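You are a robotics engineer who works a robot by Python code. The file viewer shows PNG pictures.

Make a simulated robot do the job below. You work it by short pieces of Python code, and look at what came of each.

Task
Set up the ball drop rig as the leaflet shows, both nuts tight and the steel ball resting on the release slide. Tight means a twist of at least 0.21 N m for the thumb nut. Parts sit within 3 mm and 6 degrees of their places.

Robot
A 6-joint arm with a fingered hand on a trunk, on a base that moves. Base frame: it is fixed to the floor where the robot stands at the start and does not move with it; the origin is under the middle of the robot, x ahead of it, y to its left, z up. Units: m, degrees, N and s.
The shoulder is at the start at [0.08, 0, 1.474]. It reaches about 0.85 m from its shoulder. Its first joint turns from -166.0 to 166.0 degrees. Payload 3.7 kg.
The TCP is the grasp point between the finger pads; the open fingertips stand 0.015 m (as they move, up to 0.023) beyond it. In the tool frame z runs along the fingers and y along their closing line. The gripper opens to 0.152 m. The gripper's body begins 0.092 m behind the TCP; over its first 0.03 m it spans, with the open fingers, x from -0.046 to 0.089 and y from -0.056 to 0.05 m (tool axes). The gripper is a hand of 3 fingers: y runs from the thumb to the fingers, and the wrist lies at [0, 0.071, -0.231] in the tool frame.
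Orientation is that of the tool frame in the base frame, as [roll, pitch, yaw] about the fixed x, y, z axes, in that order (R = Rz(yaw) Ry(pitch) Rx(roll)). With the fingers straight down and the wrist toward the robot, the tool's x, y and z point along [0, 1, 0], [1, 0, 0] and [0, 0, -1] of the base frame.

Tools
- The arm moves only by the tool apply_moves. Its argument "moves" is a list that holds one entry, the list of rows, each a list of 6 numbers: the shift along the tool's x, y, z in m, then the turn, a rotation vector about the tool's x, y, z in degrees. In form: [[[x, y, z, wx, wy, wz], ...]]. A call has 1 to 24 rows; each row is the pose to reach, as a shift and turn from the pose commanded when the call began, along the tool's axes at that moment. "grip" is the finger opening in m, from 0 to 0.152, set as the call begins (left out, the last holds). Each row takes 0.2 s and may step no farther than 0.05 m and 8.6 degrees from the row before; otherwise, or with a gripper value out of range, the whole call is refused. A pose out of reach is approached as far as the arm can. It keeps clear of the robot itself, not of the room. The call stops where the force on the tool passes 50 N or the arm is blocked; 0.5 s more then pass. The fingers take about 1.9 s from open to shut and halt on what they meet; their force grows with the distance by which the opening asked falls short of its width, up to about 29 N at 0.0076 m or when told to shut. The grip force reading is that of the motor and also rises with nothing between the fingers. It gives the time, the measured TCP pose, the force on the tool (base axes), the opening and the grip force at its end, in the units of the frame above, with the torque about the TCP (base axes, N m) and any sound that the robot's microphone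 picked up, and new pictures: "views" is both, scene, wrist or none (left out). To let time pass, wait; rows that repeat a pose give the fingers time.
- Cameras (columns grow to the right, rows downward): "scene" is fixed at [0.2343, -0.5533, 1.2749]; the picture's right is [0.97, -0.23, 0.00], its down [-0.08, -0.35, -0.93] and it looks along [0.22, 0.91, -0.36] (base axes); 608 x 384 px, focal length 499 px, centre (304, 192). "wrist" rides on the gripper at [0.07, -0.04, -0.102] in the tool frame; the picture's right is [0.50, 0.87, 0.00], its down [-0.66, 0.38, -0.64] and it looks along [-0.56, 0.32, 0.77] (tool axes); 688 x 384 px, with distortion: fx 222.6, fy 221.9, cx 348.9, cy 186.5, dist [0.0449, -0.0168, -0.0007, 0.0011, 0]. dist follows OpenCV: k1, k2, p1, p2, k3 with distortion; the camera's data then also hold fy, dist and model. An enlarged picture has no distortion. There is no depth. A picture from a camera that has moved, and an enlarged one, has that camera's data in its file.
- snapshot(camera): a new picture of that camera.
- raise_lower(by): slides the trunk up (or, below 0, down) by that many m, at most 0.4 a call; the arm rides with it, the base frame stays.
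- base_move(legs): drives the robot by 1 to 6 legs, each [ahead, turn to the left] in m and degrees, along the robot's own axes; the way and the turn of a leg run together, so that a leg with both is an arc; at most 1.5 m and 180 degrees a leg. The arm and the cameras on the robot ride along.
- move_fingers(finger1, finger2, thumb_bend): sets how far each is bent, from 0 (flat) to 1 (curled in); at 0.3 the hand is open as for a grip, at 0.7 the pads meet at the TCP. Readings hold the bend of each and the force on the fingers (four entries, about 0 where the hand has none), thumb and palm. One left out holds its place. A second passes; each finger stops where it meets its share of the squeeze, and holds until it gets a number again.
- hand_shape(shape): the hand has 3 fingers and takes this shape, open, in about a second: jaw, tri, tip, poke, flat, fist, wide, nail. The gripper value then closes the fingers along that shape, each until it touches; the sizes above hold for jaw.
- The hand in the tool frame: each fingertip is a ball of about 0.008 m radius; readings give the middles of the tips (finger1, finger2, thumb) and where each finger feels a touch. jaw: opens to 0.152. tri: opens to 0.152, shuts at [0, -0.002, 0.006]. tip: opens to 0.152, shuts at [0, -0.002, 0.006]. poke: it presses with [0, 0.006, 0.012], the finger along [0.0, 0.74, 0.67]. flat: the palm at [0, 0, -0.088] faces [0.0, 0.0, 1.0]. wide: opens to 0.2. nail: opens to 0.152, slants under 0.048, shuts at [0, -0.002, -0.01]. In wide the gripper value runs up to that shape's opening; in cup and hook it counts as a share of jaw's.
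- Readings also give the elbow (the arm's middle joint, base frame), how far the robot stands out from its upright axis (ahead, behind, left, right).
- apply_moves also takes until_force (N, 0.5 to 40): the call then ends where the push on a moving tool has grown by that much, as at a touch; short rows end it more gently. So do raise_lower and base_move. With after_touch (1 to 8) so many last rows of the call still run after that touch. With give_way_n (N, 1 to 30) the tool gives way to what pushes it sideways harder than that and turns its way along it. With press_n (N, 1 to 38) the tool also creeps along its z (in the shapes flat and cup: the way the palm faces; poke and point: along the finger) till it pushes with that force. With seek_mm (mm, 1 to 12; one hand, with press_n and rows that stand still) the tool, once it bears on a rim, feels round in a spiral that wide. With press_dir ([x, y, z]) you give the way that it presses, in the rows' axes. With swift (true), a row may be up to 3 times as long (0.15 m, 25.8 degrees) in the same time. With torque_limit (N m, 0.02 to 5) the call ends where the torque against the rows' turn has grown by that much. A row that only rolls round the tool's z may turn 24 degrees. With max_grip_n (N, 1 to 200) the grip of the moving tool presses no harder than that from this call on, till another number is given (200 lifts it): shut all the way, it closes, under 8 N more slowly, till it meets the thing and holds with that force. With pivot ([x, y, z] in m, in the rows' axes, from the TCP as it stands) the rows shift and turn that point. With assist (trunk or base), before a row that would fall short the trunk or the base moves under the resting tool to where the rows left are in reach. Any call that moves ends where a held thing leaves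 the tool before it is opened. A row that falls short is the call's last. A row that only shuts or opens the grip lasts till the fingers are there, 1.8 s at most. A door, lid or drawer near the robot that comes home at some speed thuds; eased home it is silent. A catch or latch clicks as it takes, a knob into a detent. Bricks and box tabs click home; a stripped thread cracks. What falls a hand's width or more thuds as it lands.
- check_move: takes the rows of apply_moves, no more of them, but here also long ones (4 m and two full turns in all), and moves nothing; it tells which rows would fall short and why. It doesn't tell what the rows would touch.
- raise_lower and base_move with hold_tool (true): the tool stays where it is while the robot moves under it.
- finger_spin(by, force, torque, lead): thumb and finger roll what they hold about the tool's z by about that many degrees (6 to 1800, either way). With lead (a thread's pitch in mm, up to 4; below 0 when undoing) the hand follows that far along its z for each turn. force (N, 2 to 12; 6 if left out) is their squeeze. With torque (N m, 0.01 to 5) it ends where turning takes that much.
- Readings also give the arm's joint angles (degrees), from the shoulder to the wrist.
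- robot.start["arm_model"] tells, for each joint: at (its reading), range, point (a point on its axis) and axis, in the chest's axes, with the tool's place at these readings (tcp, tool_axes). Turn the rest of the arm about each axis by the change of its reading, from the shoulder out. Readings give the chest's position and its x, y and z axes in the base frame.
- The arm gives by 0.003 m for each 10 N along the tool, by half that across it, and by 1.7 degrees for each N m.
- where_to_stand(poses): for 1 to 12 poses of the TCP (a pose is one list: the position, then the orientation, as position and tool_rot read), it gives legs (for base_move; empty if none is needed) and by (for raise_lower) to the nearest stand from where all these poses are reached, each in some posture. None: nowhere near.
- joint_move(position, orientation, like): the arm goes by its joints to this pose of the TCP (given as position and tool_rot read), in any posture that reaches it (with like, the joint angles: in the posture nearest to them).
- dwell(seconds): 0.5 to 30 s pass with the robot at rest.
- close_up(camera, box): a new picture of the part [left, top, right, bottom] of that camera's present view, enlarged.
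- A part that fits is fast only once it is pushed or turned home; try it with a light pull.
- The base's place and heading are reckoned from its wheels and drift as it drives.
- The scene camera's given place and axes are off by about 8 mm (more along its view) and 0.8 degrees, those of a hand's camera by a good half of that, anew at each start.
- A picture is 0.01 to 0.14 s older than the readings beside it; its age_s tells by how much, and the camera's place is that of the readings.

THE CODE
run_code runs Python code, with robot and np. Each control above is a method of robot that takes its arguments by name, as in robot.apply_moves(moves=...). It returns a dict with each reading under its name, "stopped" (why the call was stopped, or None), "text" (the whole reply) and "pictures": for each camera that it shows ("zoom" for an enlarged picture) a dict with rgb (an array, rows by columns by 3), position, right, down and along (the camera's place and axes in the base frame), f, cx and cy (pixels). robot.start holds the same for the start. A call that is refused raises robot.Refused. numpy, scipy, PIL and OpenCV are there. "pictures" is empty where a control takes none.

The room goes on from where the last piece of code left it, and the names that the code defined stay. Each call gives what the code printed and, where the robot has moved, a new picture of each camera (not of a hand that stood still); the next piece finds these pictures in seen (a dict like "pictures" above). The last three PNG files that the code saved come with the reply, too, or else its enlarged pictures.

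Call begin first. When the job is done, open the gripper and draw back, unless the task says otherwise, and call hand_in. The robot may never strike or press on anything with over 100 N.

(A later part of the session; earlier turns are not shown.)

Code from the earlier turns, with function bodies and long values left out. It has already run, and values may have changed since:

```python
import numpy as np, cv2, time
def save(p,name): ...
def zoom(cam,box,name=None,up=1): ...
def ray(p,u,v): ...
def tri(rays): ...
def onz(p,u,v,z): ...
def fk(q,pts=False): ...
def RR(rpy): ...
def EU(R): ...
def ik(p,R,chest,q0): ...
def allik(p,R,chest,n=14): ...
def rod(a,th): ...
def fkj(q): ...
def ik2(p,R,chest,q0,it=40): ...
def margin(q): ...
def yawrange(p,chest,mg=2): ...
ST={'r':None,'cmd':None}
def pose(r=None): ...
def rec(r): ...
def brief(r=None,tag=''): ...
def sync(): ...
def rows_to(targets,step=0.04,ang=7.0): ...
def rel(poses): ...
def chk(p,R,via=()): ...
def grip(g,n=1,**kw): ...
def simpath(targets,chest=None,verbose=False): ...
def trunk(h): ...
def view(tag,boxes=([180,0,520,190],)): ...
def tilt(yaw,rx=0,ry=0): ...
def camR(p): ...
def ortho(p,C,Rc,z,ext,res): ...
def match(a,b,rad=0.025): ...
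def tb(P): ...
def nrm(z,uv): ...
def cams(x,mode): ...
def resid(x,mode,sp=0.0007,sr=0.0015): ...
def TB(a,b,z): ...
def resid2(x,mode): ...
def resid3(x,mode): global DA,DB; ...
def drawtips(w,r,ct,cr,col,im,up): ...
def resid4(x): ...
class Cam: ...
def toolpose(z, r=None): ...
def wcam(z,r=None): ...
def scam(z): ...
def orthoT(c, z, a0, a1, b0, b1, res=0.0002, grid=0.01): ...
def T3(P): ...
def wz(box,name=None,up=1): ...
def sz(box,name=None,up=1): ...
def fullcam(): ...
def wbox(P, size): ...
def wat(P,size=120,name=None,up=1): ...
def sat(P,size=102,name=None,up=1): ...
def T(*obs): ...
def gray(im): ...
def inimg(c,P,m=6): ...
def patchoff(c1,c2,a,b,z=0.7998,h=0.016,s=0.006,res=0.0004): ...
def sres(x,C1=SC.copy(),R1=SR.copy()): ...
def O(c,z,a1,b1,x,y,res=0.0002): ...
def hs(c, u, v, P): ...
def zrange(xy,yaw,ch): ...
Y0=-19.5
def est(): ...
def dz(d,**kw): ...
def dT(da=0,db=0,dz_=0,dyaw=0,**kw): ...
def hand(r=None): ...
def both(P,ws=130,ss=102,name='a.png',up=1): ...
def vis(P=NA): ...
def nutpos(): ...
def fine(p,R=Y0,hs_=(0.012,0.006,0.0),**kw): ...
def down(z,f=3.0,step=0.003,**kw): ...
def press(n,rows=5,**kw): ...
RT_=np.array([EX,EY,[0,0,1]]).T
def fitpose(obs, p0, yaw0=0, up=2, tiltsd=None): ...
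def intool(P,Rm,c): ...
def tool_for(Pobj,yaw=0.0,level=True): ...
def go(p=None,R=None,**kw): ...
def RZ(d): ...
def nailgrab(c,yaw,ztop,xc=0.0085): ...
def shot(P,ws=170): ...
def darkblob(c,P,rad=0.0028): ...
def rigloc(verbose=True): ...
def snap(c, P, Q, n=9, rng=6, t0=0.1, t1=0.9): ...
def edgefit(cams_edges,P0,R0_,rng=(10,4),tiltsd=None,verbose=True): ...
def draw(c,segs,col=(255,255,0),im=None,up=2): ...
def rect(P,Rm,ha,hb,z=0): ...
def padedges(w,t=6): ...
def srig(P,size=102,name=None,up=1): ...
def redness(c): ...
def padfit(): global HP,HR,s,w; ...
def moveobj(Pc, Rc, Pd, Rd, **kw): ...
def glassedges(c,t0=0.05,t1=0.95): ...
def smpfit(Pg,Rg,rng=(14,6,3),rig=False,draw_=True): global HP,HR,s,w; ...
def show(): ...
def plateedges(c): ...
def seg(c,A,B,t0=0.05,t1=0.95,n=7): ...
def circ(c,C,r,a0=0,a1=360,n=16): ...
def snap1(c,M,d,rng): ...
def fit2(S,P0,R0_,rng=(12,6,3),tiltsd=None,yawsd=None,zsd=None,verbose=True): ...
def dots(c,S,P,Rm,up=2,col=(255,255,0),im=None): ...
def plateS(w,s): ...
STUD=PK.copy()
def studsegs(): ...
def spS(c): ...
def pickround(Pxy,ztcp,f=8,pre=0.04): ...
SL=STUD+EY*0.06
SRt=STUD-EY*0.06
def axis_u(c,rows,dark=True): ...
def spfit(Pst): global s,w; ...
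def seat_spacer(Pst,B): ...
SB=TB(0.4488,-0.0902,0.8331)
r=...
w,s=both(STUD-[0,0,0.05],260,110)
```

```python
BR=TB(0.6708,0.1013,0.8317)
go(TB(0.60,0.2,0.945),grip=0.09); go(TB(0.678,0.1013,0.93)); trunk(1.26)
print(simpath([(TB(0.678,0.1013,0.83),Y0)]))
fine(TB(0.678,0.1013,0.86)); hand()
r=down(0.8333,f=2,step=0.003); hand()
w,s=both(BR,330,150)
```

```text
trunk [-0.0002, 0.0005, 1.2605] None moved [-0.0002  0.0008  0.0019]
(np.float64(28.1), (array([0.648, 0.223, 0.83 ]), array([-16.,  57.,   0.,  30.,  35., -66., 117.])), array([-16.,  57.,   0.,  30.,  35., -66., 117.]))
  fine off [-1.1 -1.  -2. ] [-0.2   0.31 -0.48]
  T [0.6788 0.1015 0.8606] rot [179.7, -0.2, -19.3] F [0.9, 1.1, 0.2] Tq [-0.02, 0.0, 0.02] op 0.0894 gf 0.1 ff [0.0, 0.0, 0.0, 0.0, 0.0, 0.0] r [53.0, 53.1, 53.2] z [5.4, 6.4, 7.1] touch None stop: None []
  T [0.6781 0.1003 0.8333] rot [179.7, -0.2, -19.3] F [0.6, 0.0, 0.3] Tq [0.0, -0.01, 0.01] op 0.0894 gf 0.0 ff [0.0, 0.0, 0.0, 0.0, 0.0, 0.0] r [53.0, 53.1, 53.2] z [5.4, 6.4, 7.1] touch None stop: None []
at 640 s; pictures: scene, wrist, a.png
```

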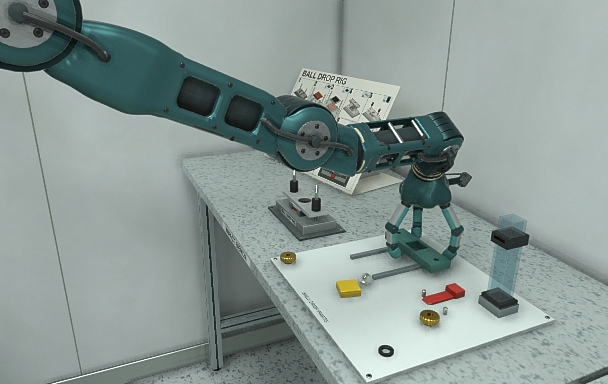

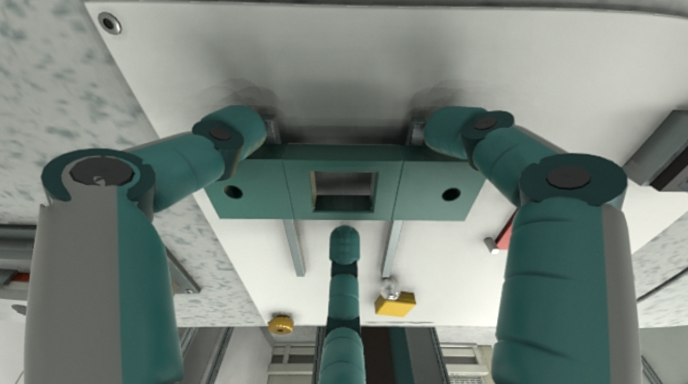

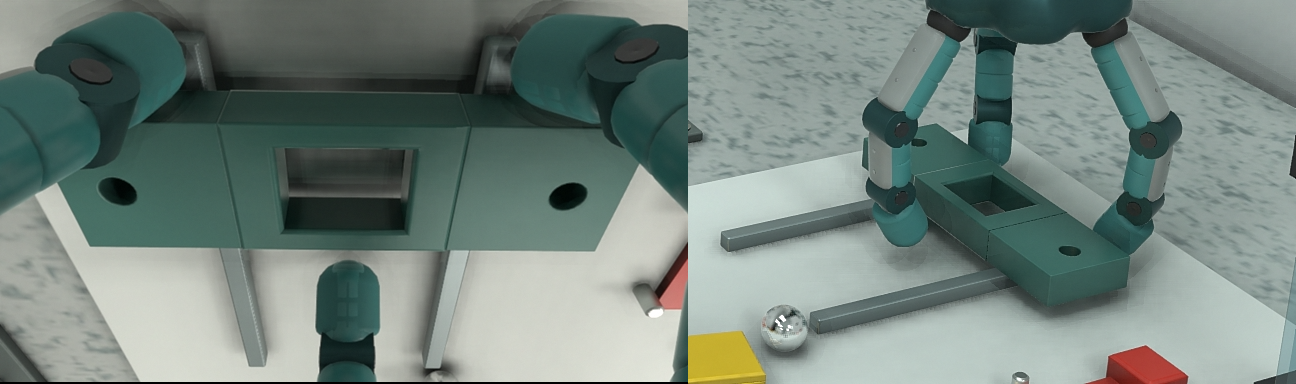

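```python
r=grip(0.0,3,max_grip_n=7); r=rec(robot.dwell(seconds=1.5)); hand()
r=grip(0.0,5,max_grip_n=14); r=rec(robot.dwell(seconds=1)); hand()
dz(0.006,step=0.0015); hand()
r=rec(robot.dwell(seconds=6)); hand()
ba=22
def bridgeS(w,s=None):
    S=(circ(w,(0,-60,0),4.95)+circ(w,(0,60,0),4.95,150,290,7)+seg(w,(-ba,74.5,0),(-ba,-74.5,0),0.03,0.4)+seg(w,(-ba,74.5,0),(-ba,-74.5,0),0.6,0.97)
      +seg(w,(ba,74.5,-16),(ba,-74.5,-16),0.36,0.64)+seg(w,(-ba,-74.5,0),(ba,-74.5,0),0.05,0.4,4)+seg(w,(-ba,74.5,0),(ba,74.5,0),0.05,0.3,4))
    if s is not None: S+=circ(s,(0,-60,0),4.95)+circ(s,(0,60,0),4.95)+seg(s,(-ba,-74.5,-16),(ba,-74.5,-16))
    return S
w=wat(BR+[0,0,0.005],320); S_=bridgeS(w)
P,Rm=fit2(S_,BR+TB(-0.002,0,0.005),RT_,rng=(20,12,6,3)); HP,HR=intool(P,Rm,w); print(HP)
save(dots(w,S_,P,Rm),'a.png')
```

```text
T [0.6783 0.1002 0.8332] rot [179.8, -0.3, -19.3] F [0.88, -0.24, 0.12] Tq [0.01, 0.04, -0.03] op 0.0564 gf 6.9 ff [5.5, 7.8, 0.0, 0.0, 2.8, 0.1] r [32.4, 39.4, 34.3] z [5.6, 5.8, 4.9] touch [[0.0228, 0.0182, 0.0057], [-0.0294, 0.0166, 0.0063], [-0.0065, -0.0315, 0.0046]] stop: None []
  T [0.6783 0.1003 0.8332] rot [179.8, -0.3, -19.3] F [0.21, -0.04, 0.18] Tq [0.01, 0.03, 0.01] op 0.0545 gf 13.9 ff [10.3, 16.5, 0.0, 0.0, 6.7, 0.0] r [27.9, 40.2, 31.4] z [3.3, 6.0, 4.1] touch [[0.0199, 0.0169, 0.0041], [-0.0306, 0.0172, 0.0061], [-0.0046, -0.0297, 0.0037]] stop: None []
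  T [0.6778 0.1007 0.8368] rot [179.8, -0.3, -19.2] F [-0.4, -0.3, -1.9] Tq [-0.03, -0.02, -0.01] op 0.0543 gf 14.2 ff [10.2, 16.3, 0.1, 0.0, 6.0, 0.0] r [27.3, 40.2, 31.4] z [3.2, 6.0, 4.1] touch [[0.0199, 0.0169, 0.0034], [-0.0304, 0.0175, 0.0065], [-0.0046, -0.0281, 0.0044]] stop: None []
  T [0.6781 0.1005 0.8368] rot [179.7, -0.3, -19.2] F [-0.05, -0.04, -2.15] Tq [0.0, -0.02, 0.01] op 0.0543 gf 13.9 ff [10.2, 16.2, 0.1, 0.1, 6.0, 0.1] r [27.3, 40.2, 31.4] z [3.2, 6.0, 4.1] touch [[0.0192, 0.017, 0.0038], [-0.0303, 0.0191, 0.0061], [-0.0046, -0.028, 0.0037]] stop: None []
  fit [0.6657 0.1014 0.8378] rot [-0.27 -2.09 -1.04] n 49 res med/max 0.13 0.68
[-0.0113  0.0051  0.0003]
at 653 s; pictures: scene, wrist, a.png
```

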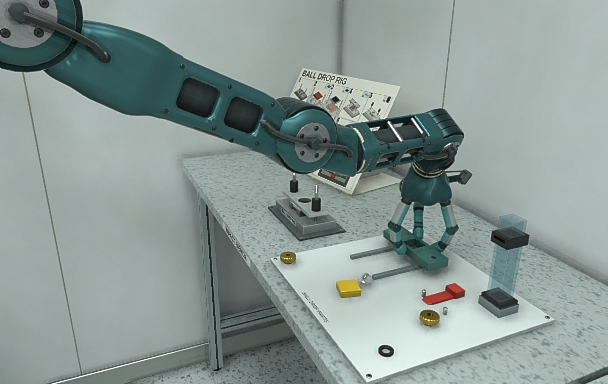

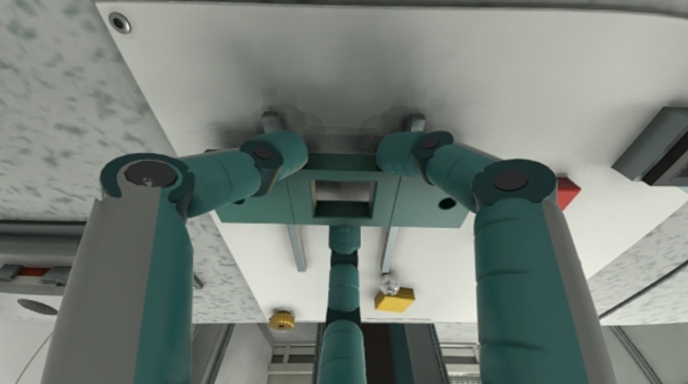

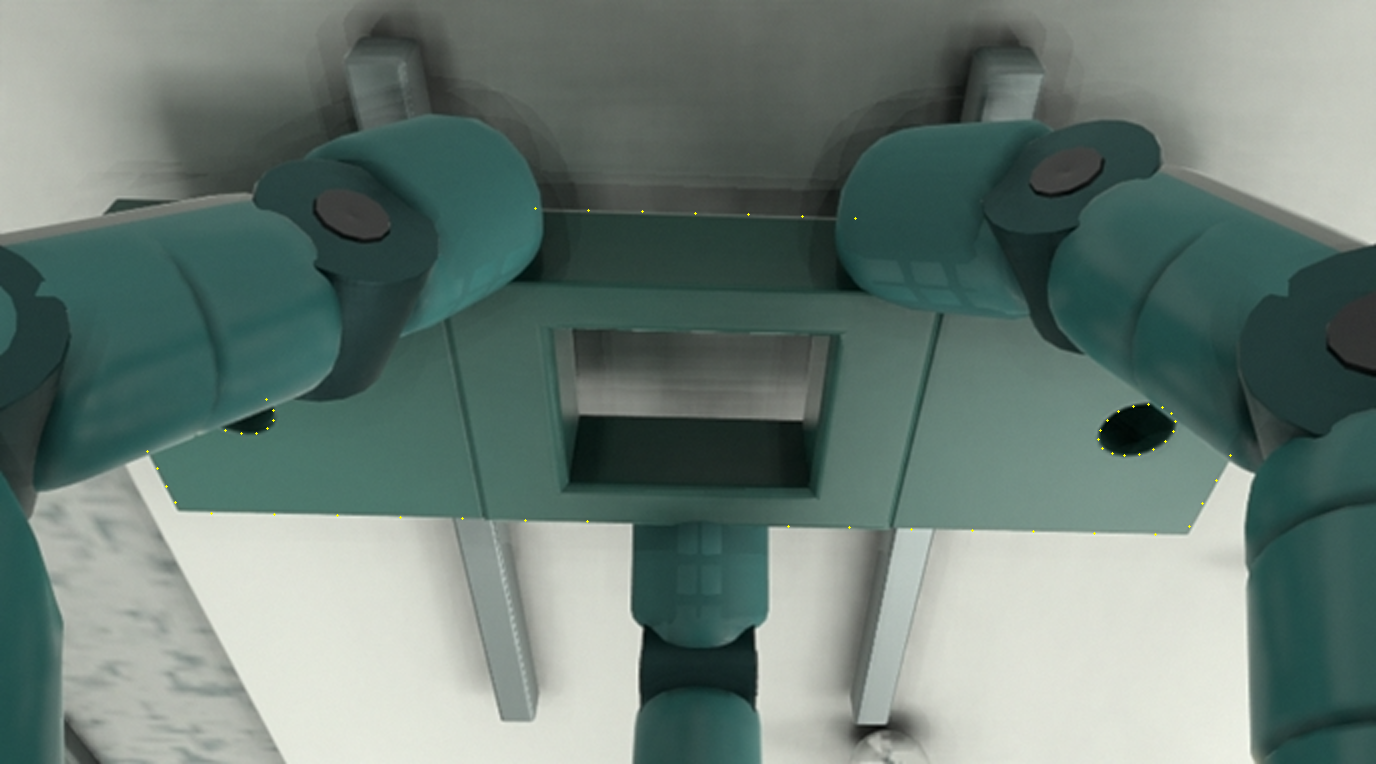

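```python
pt,Rt=tool_for(STUD+[0,0,0.016+0.004]); print(T3(pt),EU(Rt))
print(simpath([(np.r_[ST['cmd'][0][:2],0.95],Rt),(np.r_[pt[:2],0.95],Rt),(pt,Rt),(pt-[0,0,0.04],Rt)]))
go(np.r_[ST['cmd'][0][:2],0.95],Rt,step=0.008); hand()
go(np.r_[pt[:2],0.95],Rt,step=0.01); hand()
fine(pt,Rt,hs_=(0.010,0.005,0.001),step=0.004); hand()
def brfit():
    global w,s
    fix=rigloc(); w=fix(wat(STUD+[0,0,0.018],320)); s=srig(STUD+[0,0,0.010],110)
    S_=bridgeS(w,s)
    P,Rm=fit2([x for x in S_ if x[0] is w],w.tp+w.tR@HP,w.tR@HR,rng=(8,4,3)); print(intool(P,Rm,w)[0],(T3(P-STUD)*1000).round(2))
    P,Rm=fit2(S_,P,Rm,rng=(8,4,3)); print(intool(P,Rm,w)[0],(T3(P-STUD)*1000).round(2))
    save(dots(w,S_,P,Rm),'a.png');save(draw(s,studsegs(),(0,255,255),dots(s,S_,P,Rm)),'b.png')
    return P,Rm
P,Rm=brfit()
```

```text
[0.5635 0.3559 0.9263] [178.9697   1.6784 -18.1961]
(np.float64(15.8), (array([0.489, 0.453, 0.95 ]), array([-45.,  56.,   0.,  60.,  18., -81., 156.])), array([-45.,  52.,   0.,  54.,  19., -72., 153.]))
  T [0.6771 0.1025 0.95  ] rot [179.0, 1.5, -17.9] F [0.0, 0.2, -2.7] Tq [0.0, -0.05, 0.01] op 0.0537 gf 14.1 ff [10.3, 16.3, 0.0, 0.0, 6.1, 0.0] r [27.3, 40.5, 31.4] z [3.2, 7.2, 4.1] touch [[0.0189, 0.0159, 0.0043], [-0.03, 0.0175, 0.0054], [-0.0049, -0.0274, 0.004]] stop: None []
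  T [0.5627 0.3566 0.9493] rot [179.0, 1.5, -18.1] F [0.3, -0.3, -1.9] Tq [0.03, -0.03, 0.02] op 0.0536 gf 13.9 ff [10.2, 16.4, 0.0, 0.0, 5.9, 0.0] r [27.3, 40.5, 30.0] z [3.2, 7.2, 4.4] touch [[0.0194, 0.0161, 0.0036], [-0.03, 0.0178, 0.006], [-0.0048, -0.0279, 0.0042]] stop: None []
  fine off [-1.4  0.4 -1.5] [-0.03 -0.15  0.18]
  T [0.5634 0.3558 0.9271] rot [179.0, 1.5, -18.0] F [0.8, 0.4, -3.4] Tq [0.02, -0.01, 0.0] op 0.0536 gf 13.9 ff [10.2, 16.3, 0.0, 0.0, 5.9, 0.0] r [27.3, 40.5, 30.0] z [3.2, 7.2, 4.4] touch [[0.0196, 0.0173, 0.0044], [-0.0301, 0.0178, 0.0065], [-0.0046, -0.0286, 0.0035]] stop: None []
  rigloc mm [-0.24 -0.95  0.32] yaw 0.02
  fit [0.5509 0.3559 0.9273] rot [-0.14 -0.31  0.18] n 47 res med/max 0.09 0.74
[-0.0115  0.0051  0.0004] [-0.23 -1.03 20.79]
  fit [0.5497 0.3549 0.9259] rot [-0.15  0.74  0.11] n 82 res med/max 0.07 0.83
[-0.012   0.0065  0.0018] [-1.38 -1.99 19.4 ]
at 666 s; pictures: scene, wrist, a.png, b.png
```

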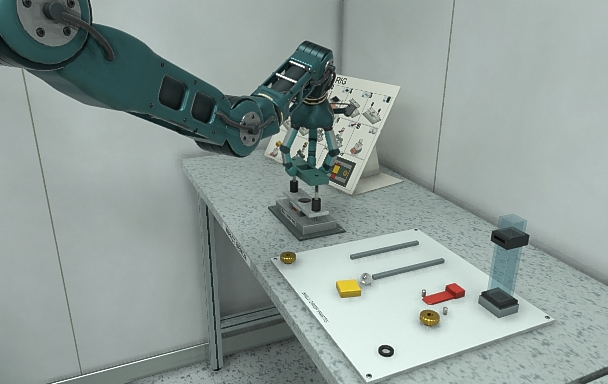

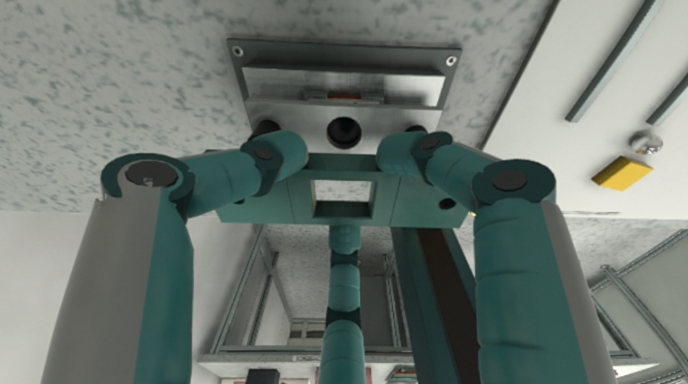

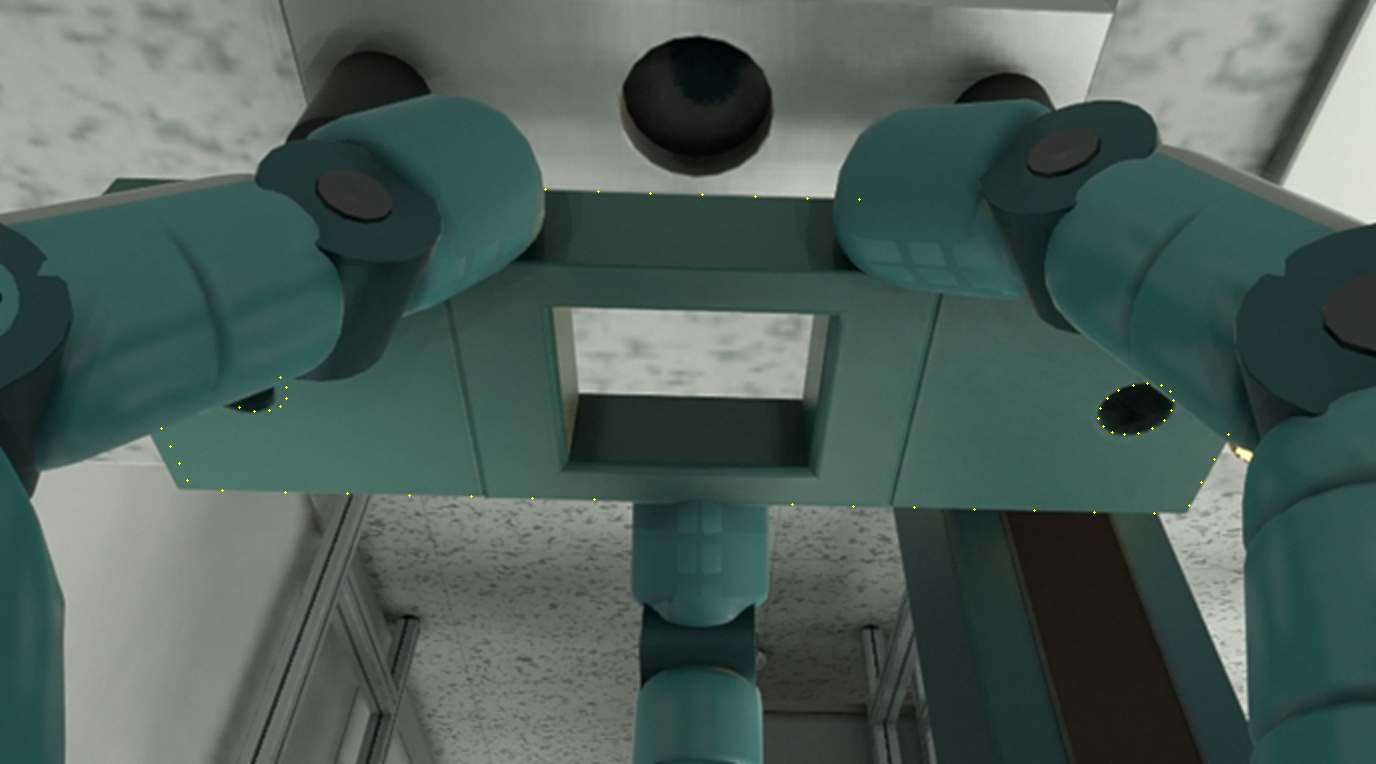

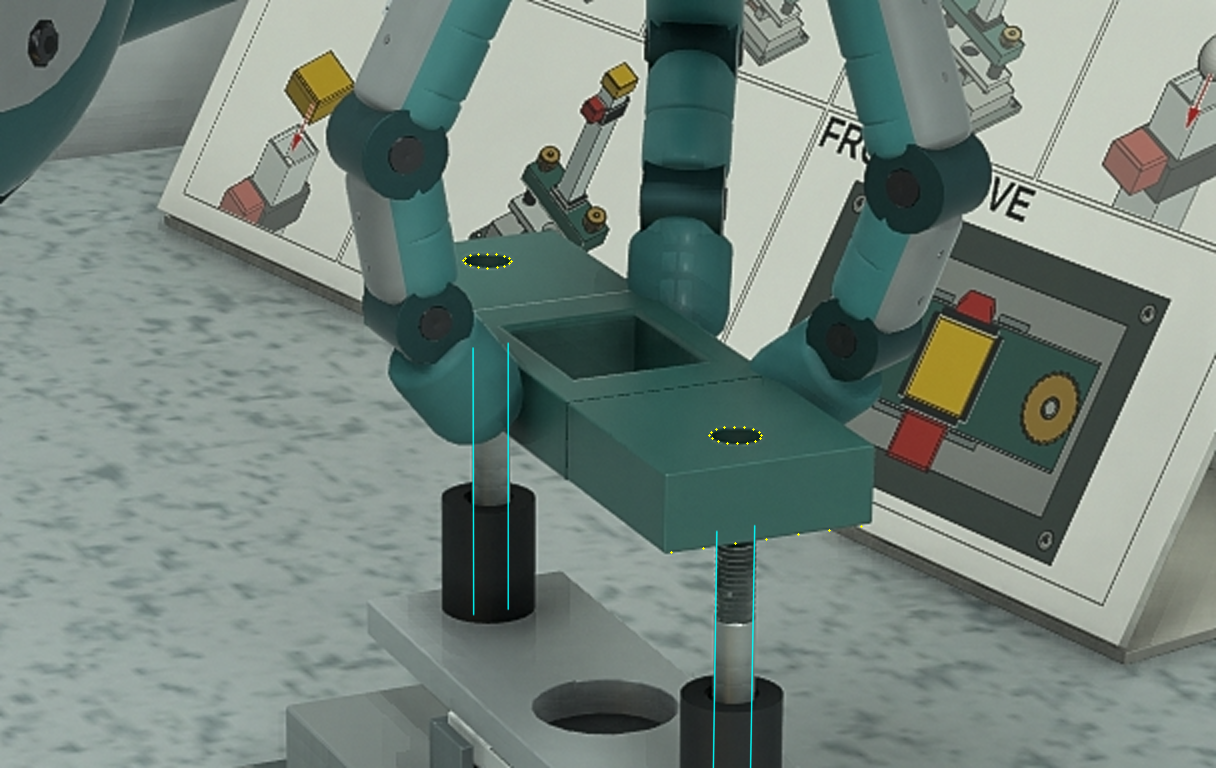

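```python
dT(0.0008,0.0011,0,dyaw=-0.15,hold=1)
r=down(ST['cmd'][0][2]-0.020,f=3,step=0.001); hand()
if not r['stopped']:
    r=down(0.886,f=3.5,step=0.001); hand()
w,s=both(STUD-[0,0,0.02],320,110)
```

```text
T [0.5634 0.3559 0.9073] rot [179.0, 1.5, -18.0] F [0.1, -0.6, -2.3] Tq [0.0, -0.03, 0.0] op 0.0535 gf 13.7 ff [10.3, 16.3, 0.0, 0.0, 6.0, 0.1] r [27.3, 40.5, 30.0] z [3.2, 7.2, 4.4] touch [[0.0188, 0.0164, 0.0044], [-0.0301, 0.0184, 0.0055], [-0.0046, -0.0281, 0.0043]] stop: None []
  [go] stopped in row 21: the force on the tool changed by as much as was asked; the commanded pose now lies on the row's line, as far along as the tool got []
  T [0.5634 0.3562 0.8903] rot [179.0, 1.5, -18.0] F [0.0, 0.4, -1.7] Tq [0.01, -0.02, 0.0] op 0.0532 gf 14.4 ff [10.5, 16.4, 0.1, 0.0, 6.1, 0.0] r [27.3, 40.5, 30.0] z [3.2, 7.2, 4.4] touch [[0.0191, 0.0154, 0.0052], [-0.0313, 0.0172, 0.0063], [-0.005, -0.0277, 0.004]] stop: stopped in row 21: the force on the tool changed by as much as was asked; the commanded pose now lies on the row's line, as far along as the tool got []
at 676 s; pictures: scene, wrist, a.png
```

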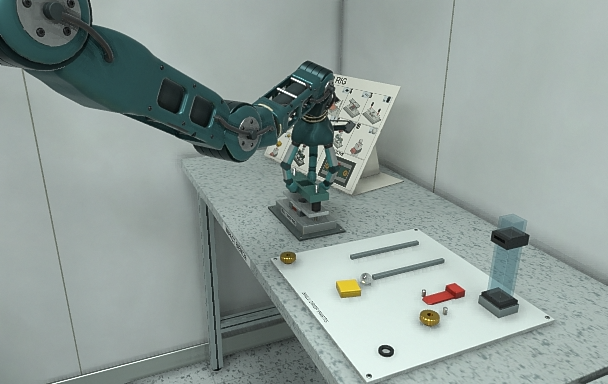

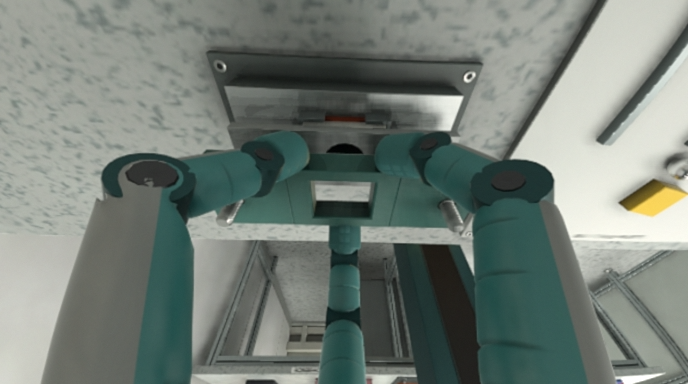

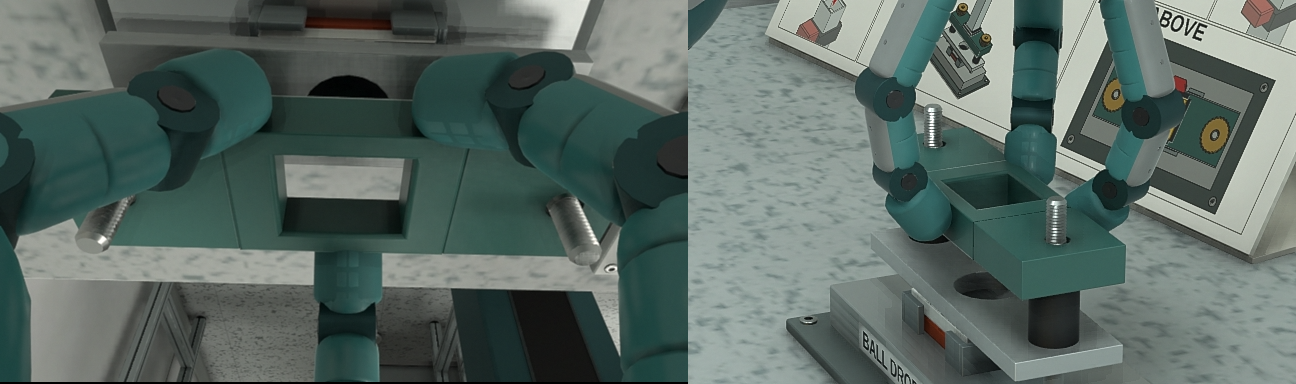

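```python
dz(-0.0006,hold=2); hand()
grip(0.092,3); hand()
go(np.r_[ST['cmd'][0][:2],0.945],Y0,step=0.012)
w,s=both(STUD-[0,0,0.02],280,110,'b.png')
NA=TB(0.4369,0.1789,0.8228)
go(TB(0.52,0.27,0.945)); trunk(1.35)
rec(robot.hand_shape(shape='tip'))
go(NA+[0,0,0.10],Y0,grip=0.046); fine(NA+[0,0,0.03]); hand()
w,s=both(NA,115,102)
save(orthoT(w,0.8228,0.415,0.46,0.155,0.205,0.0001,0.005),'c.png')
```

```text
T [0.5651 0.3555 0.8894] rot [179.0, 1.5, -18.0] F [0.23, 0.3, 0.1] Tq [0.0, -0.02, 0.0] op 0.0532 gf 14.3 ff [10.8, 16.5, 0.0, 0.0, 6.2, 0.0] r [27.3, 40.5, 30.0] z [3.2, 7.2, 4.4] touch [[0.0192, 0.0156, 0.0051], [-0.0304, 0.0178, 0.0063], [-0.0046, -0.0274, 0.0036]] stop: None []
  T [0.5647 0.3554 0.889 ] rot [179.0, 1.5, -18.4] F [-0.07, 0.3, 0.27] Tq [0.0, 0.02, 0.0] op 0.0922 gf 0.1 ff [0.0, 0.0, 0.1, 0.1, 0.1, 0.0] r [53.7, 53.9, 54.0] z [5.9, 6.0, 5.1] touch None stop: None []
trunk [0.0007, -0.0004, 1.3489] None moved [ 0.0012 -0.001  -0.0013]
  fine off [-0.6  0.8  2.1] [-0.1   0.08  0.09]
  T [0.4382 0.178  0.8529] rot [-179.5, 0.1, -19.4] F [-0.1, -0.3, -0.2] Tq [0.01, 0.02, 0.01] op 0.046 gf 0.1 ff [0.1, 0.0, 0.0, 0.1, 0.0, 0.1] r [30.9, 30.9, 31.5] z [6.6, 6.3, 6.3] touch None stop: None []
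at 688 s; pictures: scene, wrist, b.png, a.png, c.png
```

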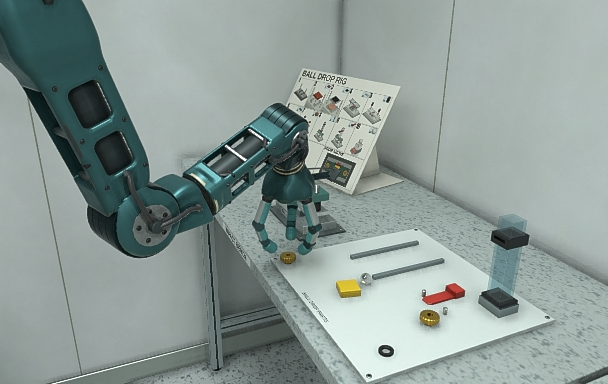

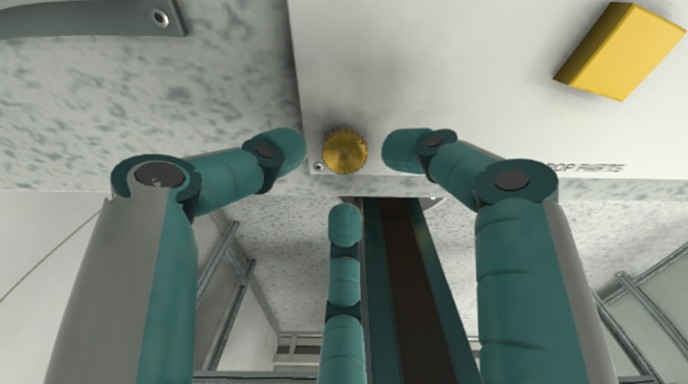

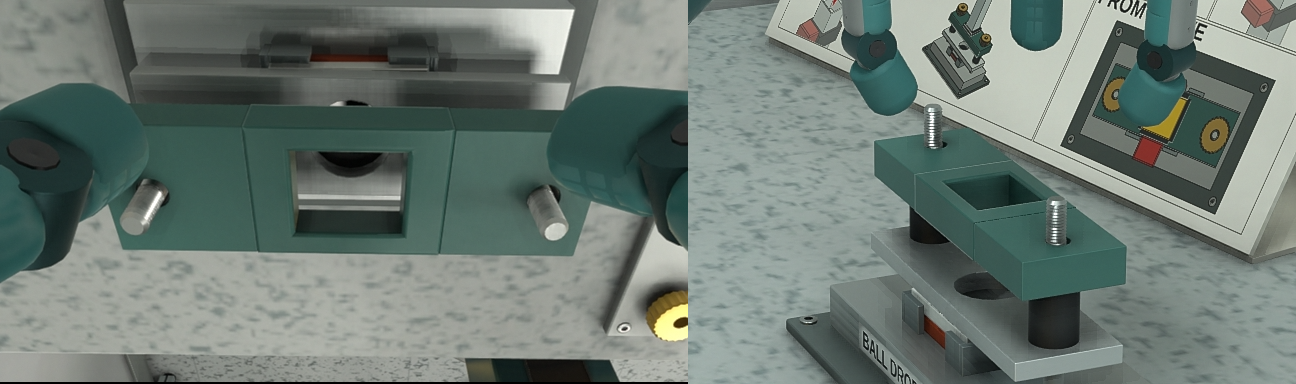

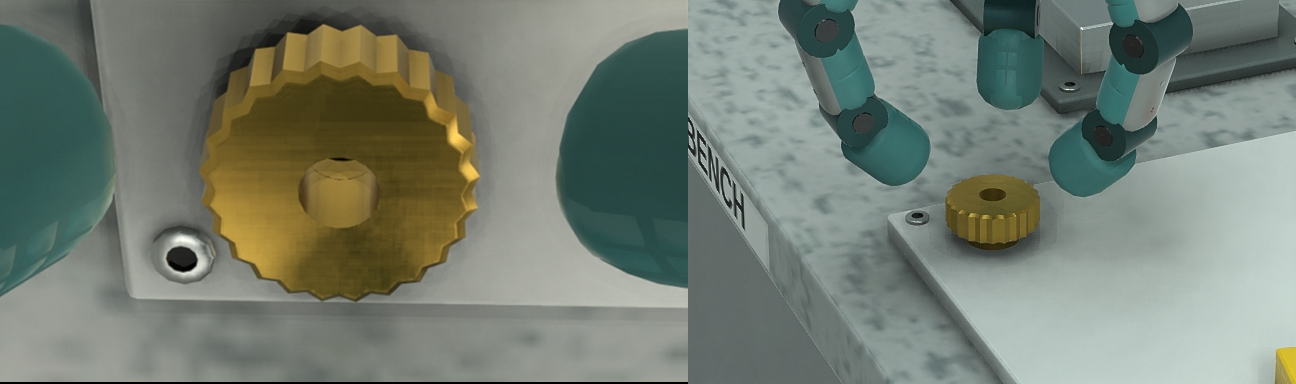

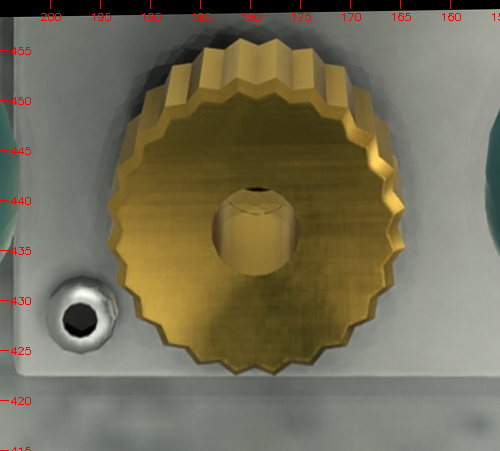

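```python
import inspect
print(T3(NA))
both(TB(0.4369,0.1795,0.82),160,102)
hand()
```

```text
[0.4369 0.1789 0.8228]
  T [0.4382 0.178  0.8529] rot [-179.5, 0.1, -19.4] F [-0.1, -0.3, -0.2] Tq [0.01, 0.02, 0.01] op 0.046 gf 0.1 ff [0.1, 0.0, 0.0, 0.1, 0.0, 0.1] r [30.9, 30.9, 31.5] z [6.6, 6.3, 6.3] touch None stop: None []
at 688 s; pictures: a.png
```

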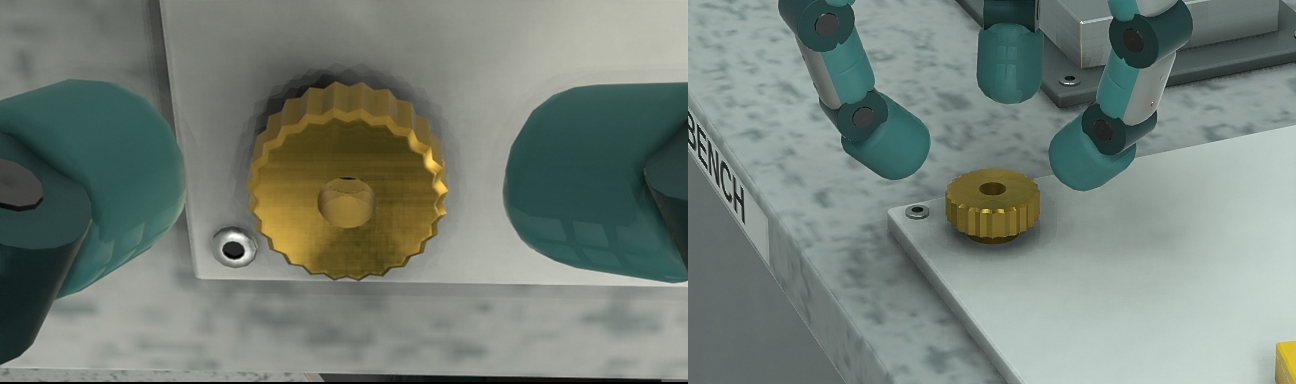

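```python
pickround(TB(0.4369,0.1792,0),0.8252)
both(TB(0.4369,0.1795,0.82),160,102)
print(ST['r']['text'])
```

```text
T [0.4375 0.1783 0.8251] rot [-179.6, 0.1, -19.4] F [0.0, -0.3, 0.6] Tq [0.0, -0.02, -0.01] op 0.046 gf 0.1 ff [0.1, 0.0, 0.0, 0.0, 0.1, 0.0] r [30.9, 30.9, 31.5] z [6.6, 6.3, 6.3] touch None stop: None []
  T [0.4374 0.1784 0.8252] rot [-179.5, 0.1, -19.4] F [-0.31, -0.15, 0.08] Tq [0.03, 0.0, 0.03] op 0.0253 gf 5.7 ff [4.0, 5.1, 0.1, 0.0, 5.4, 0.0] r [20.4, 21.5, 19.3] z [5.9, 6.2, 6.0] touch [[0.0122, 0.0078, 0.0062], [-0.0142, 0.0073, 0.0063], [0.0016, -0.0142, 0.0057]] stop: None []
time: 693.2
position: [0.3976, 0.2551, 0.8252]
tool_rot: [-179.5, 0.1, -19.4]
wrist_force: [0.7, 0.0, 0.1]
mean force: [-0.31, -0.15, 0.08]
wrist_torque: [0.03, 0.0, 0.03]
opening: 0.0253
grasp_force: 5.7
shape: tip
bend: [0.64, 0.63, 0.64]
finger forces: [4.0, 5.1, 0.1, 0.0, 5.4, 0.0]
fingertips: [[0.0176, 0.0104, 0.0059], [-0.0185, 0.011, 0.0062], [0.0002, -0.0193, 0.006]]
touch: [[0.0122, 0.0078, 0.0062], [-0.0142, 0.0073, 0.0063], [0.0016, -0.0142, 0.0057]]
joint angles: [-32.5, 8.8, 0.0, 97.0, 24.7, -73.6, 141.8]
elbow: [0.1517, 0.0435, 1.0174]
joints allow a turn about the tool's z of: [20.0, -80.0]
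trunk travel left (down, up): [-0.711, 0.129]
robot x, y, heading: [-0.0018, 0.0031, -0.0]
stands out: [0.505, 0.268, 0.321, 0.304]
chest position: [-0.0006, -0.0004, 1.3488]
chest axes: [[1.0, 0.0, 0.0], [0.0, 1.0, -0.0001], [0.0, 0.0001, 1.0]]
at 693 s; pictures: scene, wrist, a.png
```

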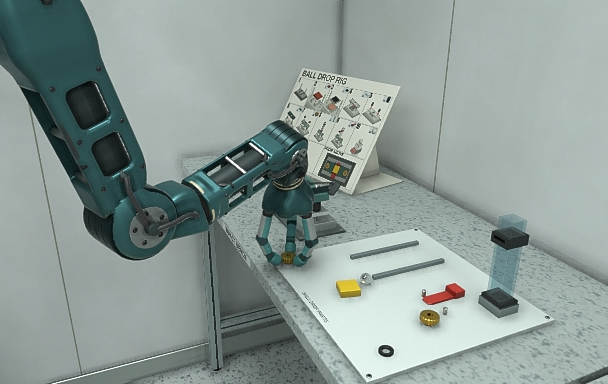

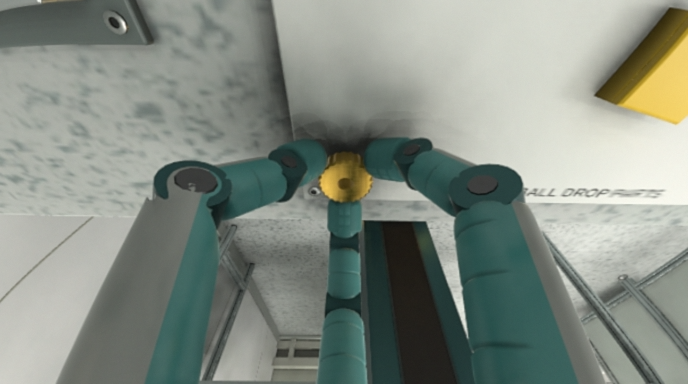

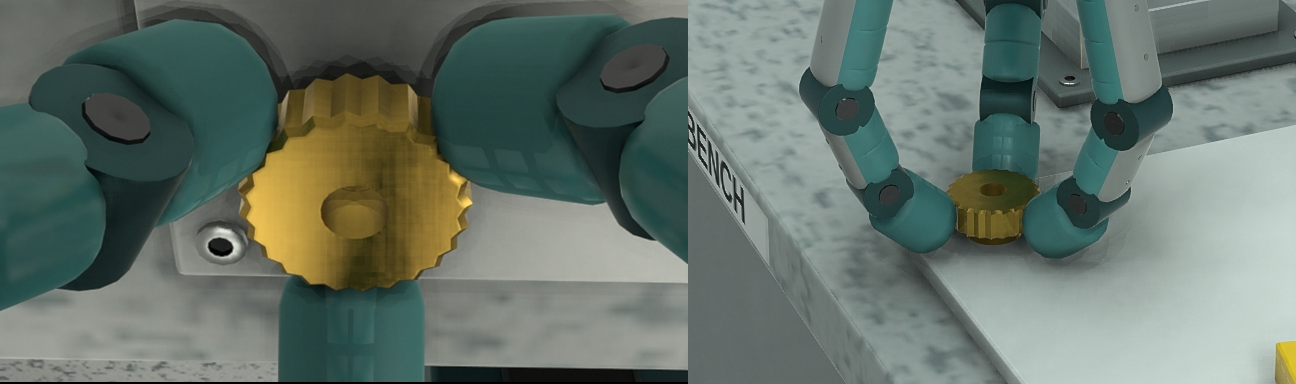

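```python
grip(0.0,3,max_grip_n=12); hand()
p0=ST['cmd'][0].copy()
go([p0[0],p0[1],0.85],step=0.008); hand()
print(T3(SL),T3(SRt))
for ch in (1.35,1.3,1.26,1.24): print(ch,simpath([(ST['cmd'][0],Y0),(np.r_[p0[:2],0.96],Y0),(np.r_[SL[:2],0.96],Y0),(np.r_[SL[:2],0.89],Y0)],chest=[0,0,ch]))
both(ST['cmd'][0]-[0,0,0.005],160,102)
```

```text
T [0.4375 0.1784 0.8251] rot [-179.5, 0.1, -19.4] F [0.02, -0.34, 0.09] Tq [-0.01, -0.02, 0.0] op 0.0256 gf 8.9 ff [6.5, 7.6, 0.1, 0.0, 7.3, 0.0] r [20.4, 21.5, 19.3] z [5.9, 6.2, 6.0] touch [[0.0124, 0.008, 0.0055], [-0.0143, 0.0063, 0.0057], [0.002, -0.0144, 0.0061]] stop: None []
  T [0.437  0.1797 0.849 ] rot [-179.5, 0.1, -19.4] F [0.1, -0.4, -0.3] Tq [-0.01, 0.0, 0.03] op 0.0254 gf 12.0 ff [8.6, 9.3, 0.0, 0.0, 9.6, 0.1] r [20.1, 21.5, 19.5] z [6.0, 6.2, 6.3] touch [[0.0125, 0.0078, 0.0059], [-0.0134, 0.0072, 0.0054], [0.0013, -0.0142, 0.0059]] stop: None []
[0.5511 0.4169 0.9065] [0.5511 0.2969 0.9065]
1.35 (-99, (array([0.466, 0.51 , 0.913]), array([-51.,  64.,   0.,  14.,  19., -41., 150.])), array([-51.,  70.,   0.,  -3.,  23., -30., 145.]))
1.3 (np.float64(6.5), (array([0.397, 0.256, 0.96 ]), array([ -33.,   23.,    0.,  121.,   24., -109.,  158.])), array([-51.,  59.,   0.,  31.,  16., -53., 155.]))
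1.26 (np.float64(-0.6), (array([0.397, 0.256, 0.96 ]), array([ -33.,   29.,    0.,  123.,   26., -116.,  161.])), array([-51.,  58.,   0.,  41.,  14., -62., 158.]))
1.24 (np.float64(-4.0), (array([0.397, 0.256, 0.96 ]), array([ -33.,   31.,    0.,  124.,   27., -119.,  163.])), array([-51.,  59.,   0.,  45.,  14., -66., 159.]))
at 695 s; pictures: scene, wrist, a.png
```

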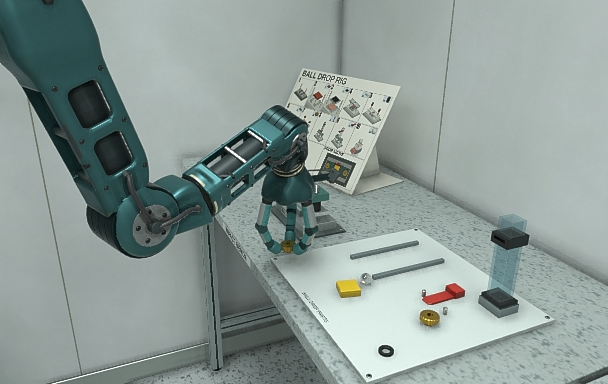

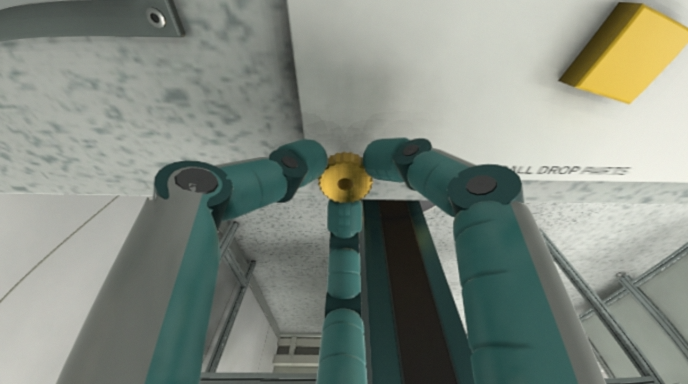

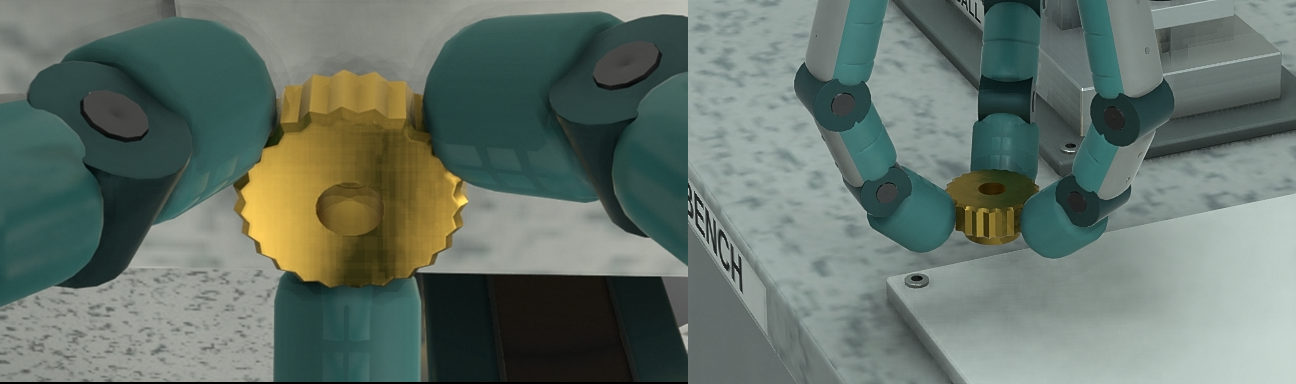

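```python
go(np.r_[p0[:2],0.95],step=0.02)
go(TB(0.50,0.30,0.955),step=0.02)
trunk(1.27)
go(np.r_[SL[:2],0.95],Y0,step=0.02)
go(np.r_[SL[:2],0.932],Y0,step=0.006,hold=1); hand()
w,s=both(SL+[0,0,0.012],150,102)
```

```text
trunk [0.0008, -0.0001, 1.2732] None moved [ 0.0021 -0.0016  0.0002]
  T [0.5499 0.4159 0.9315] rot [179.7, -0.1, -19.7] F [-0.4, 0.2, -0.9] Tq [0.0, 0.01, -0.02] op 0.0253 gf 8.3 ff [7.3, 7.5, 0.1, 0.0, 8.1, 0.0] r [21.0, 21.8, 19.8] z [5.5, 5.0, 6.9] touch [[0.0124, 0.0077, 0.0057], [-0.0142, 0.0076, 0.0044], [0.0008, -0.0145, 0.0056]] stop: None []
at 704 s; pictures: scene, wrist, a.png
```

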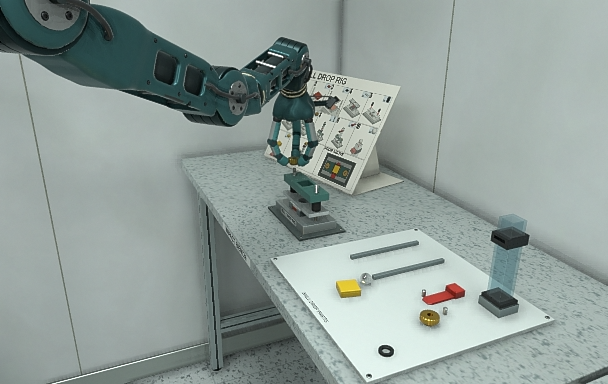

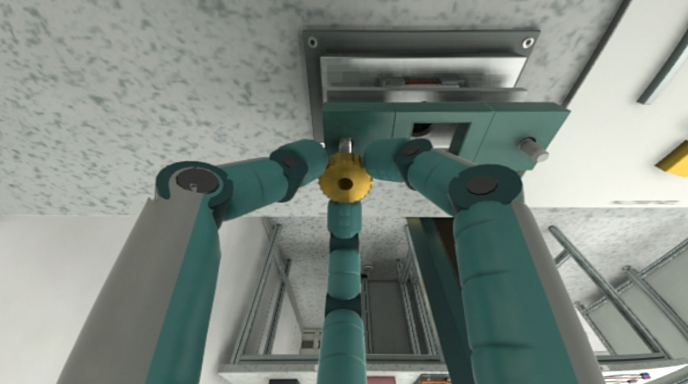

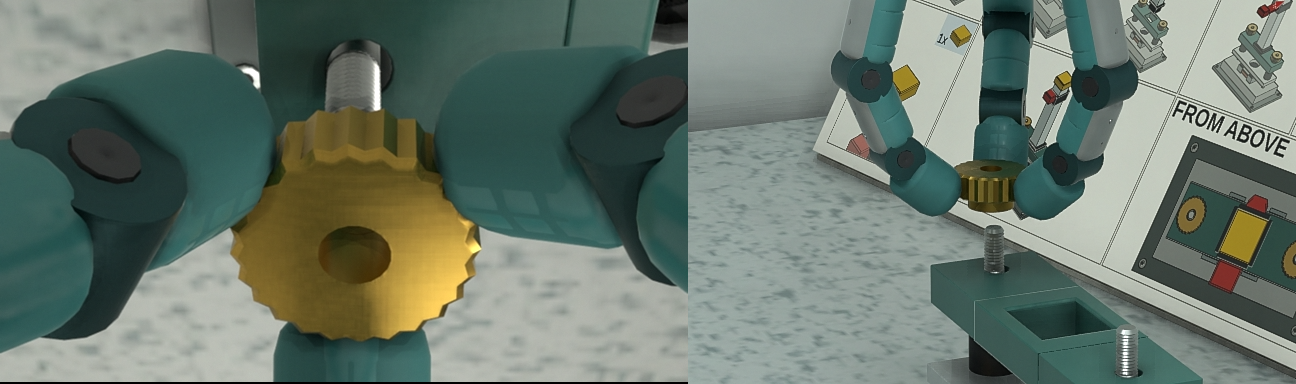

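```python
fix=rigloc()
w=fix(wat(SL+[0,0,0.016],125,'w.png',2)); s=srig(SL+[0,0,0.008],60,'s.png',2)
print(w.rgb.shape,s.rgb.shape)
print(w.proj(SL),w.proj(SL-[0,0,0.0175]),s.proj(SL),s.proj(SL-[0,0,0.0175]))
```

```text
rigloc mm [-0.02  0.64  0.25] yaw 0.08
(382, 688, 3) (384, 608, 3)
[353.4541 107.7813] [354.6847  31.9193] [307.1718 227.0398] [307.266  299.7291]
at 704 s; pictures: w.png, s.png
```

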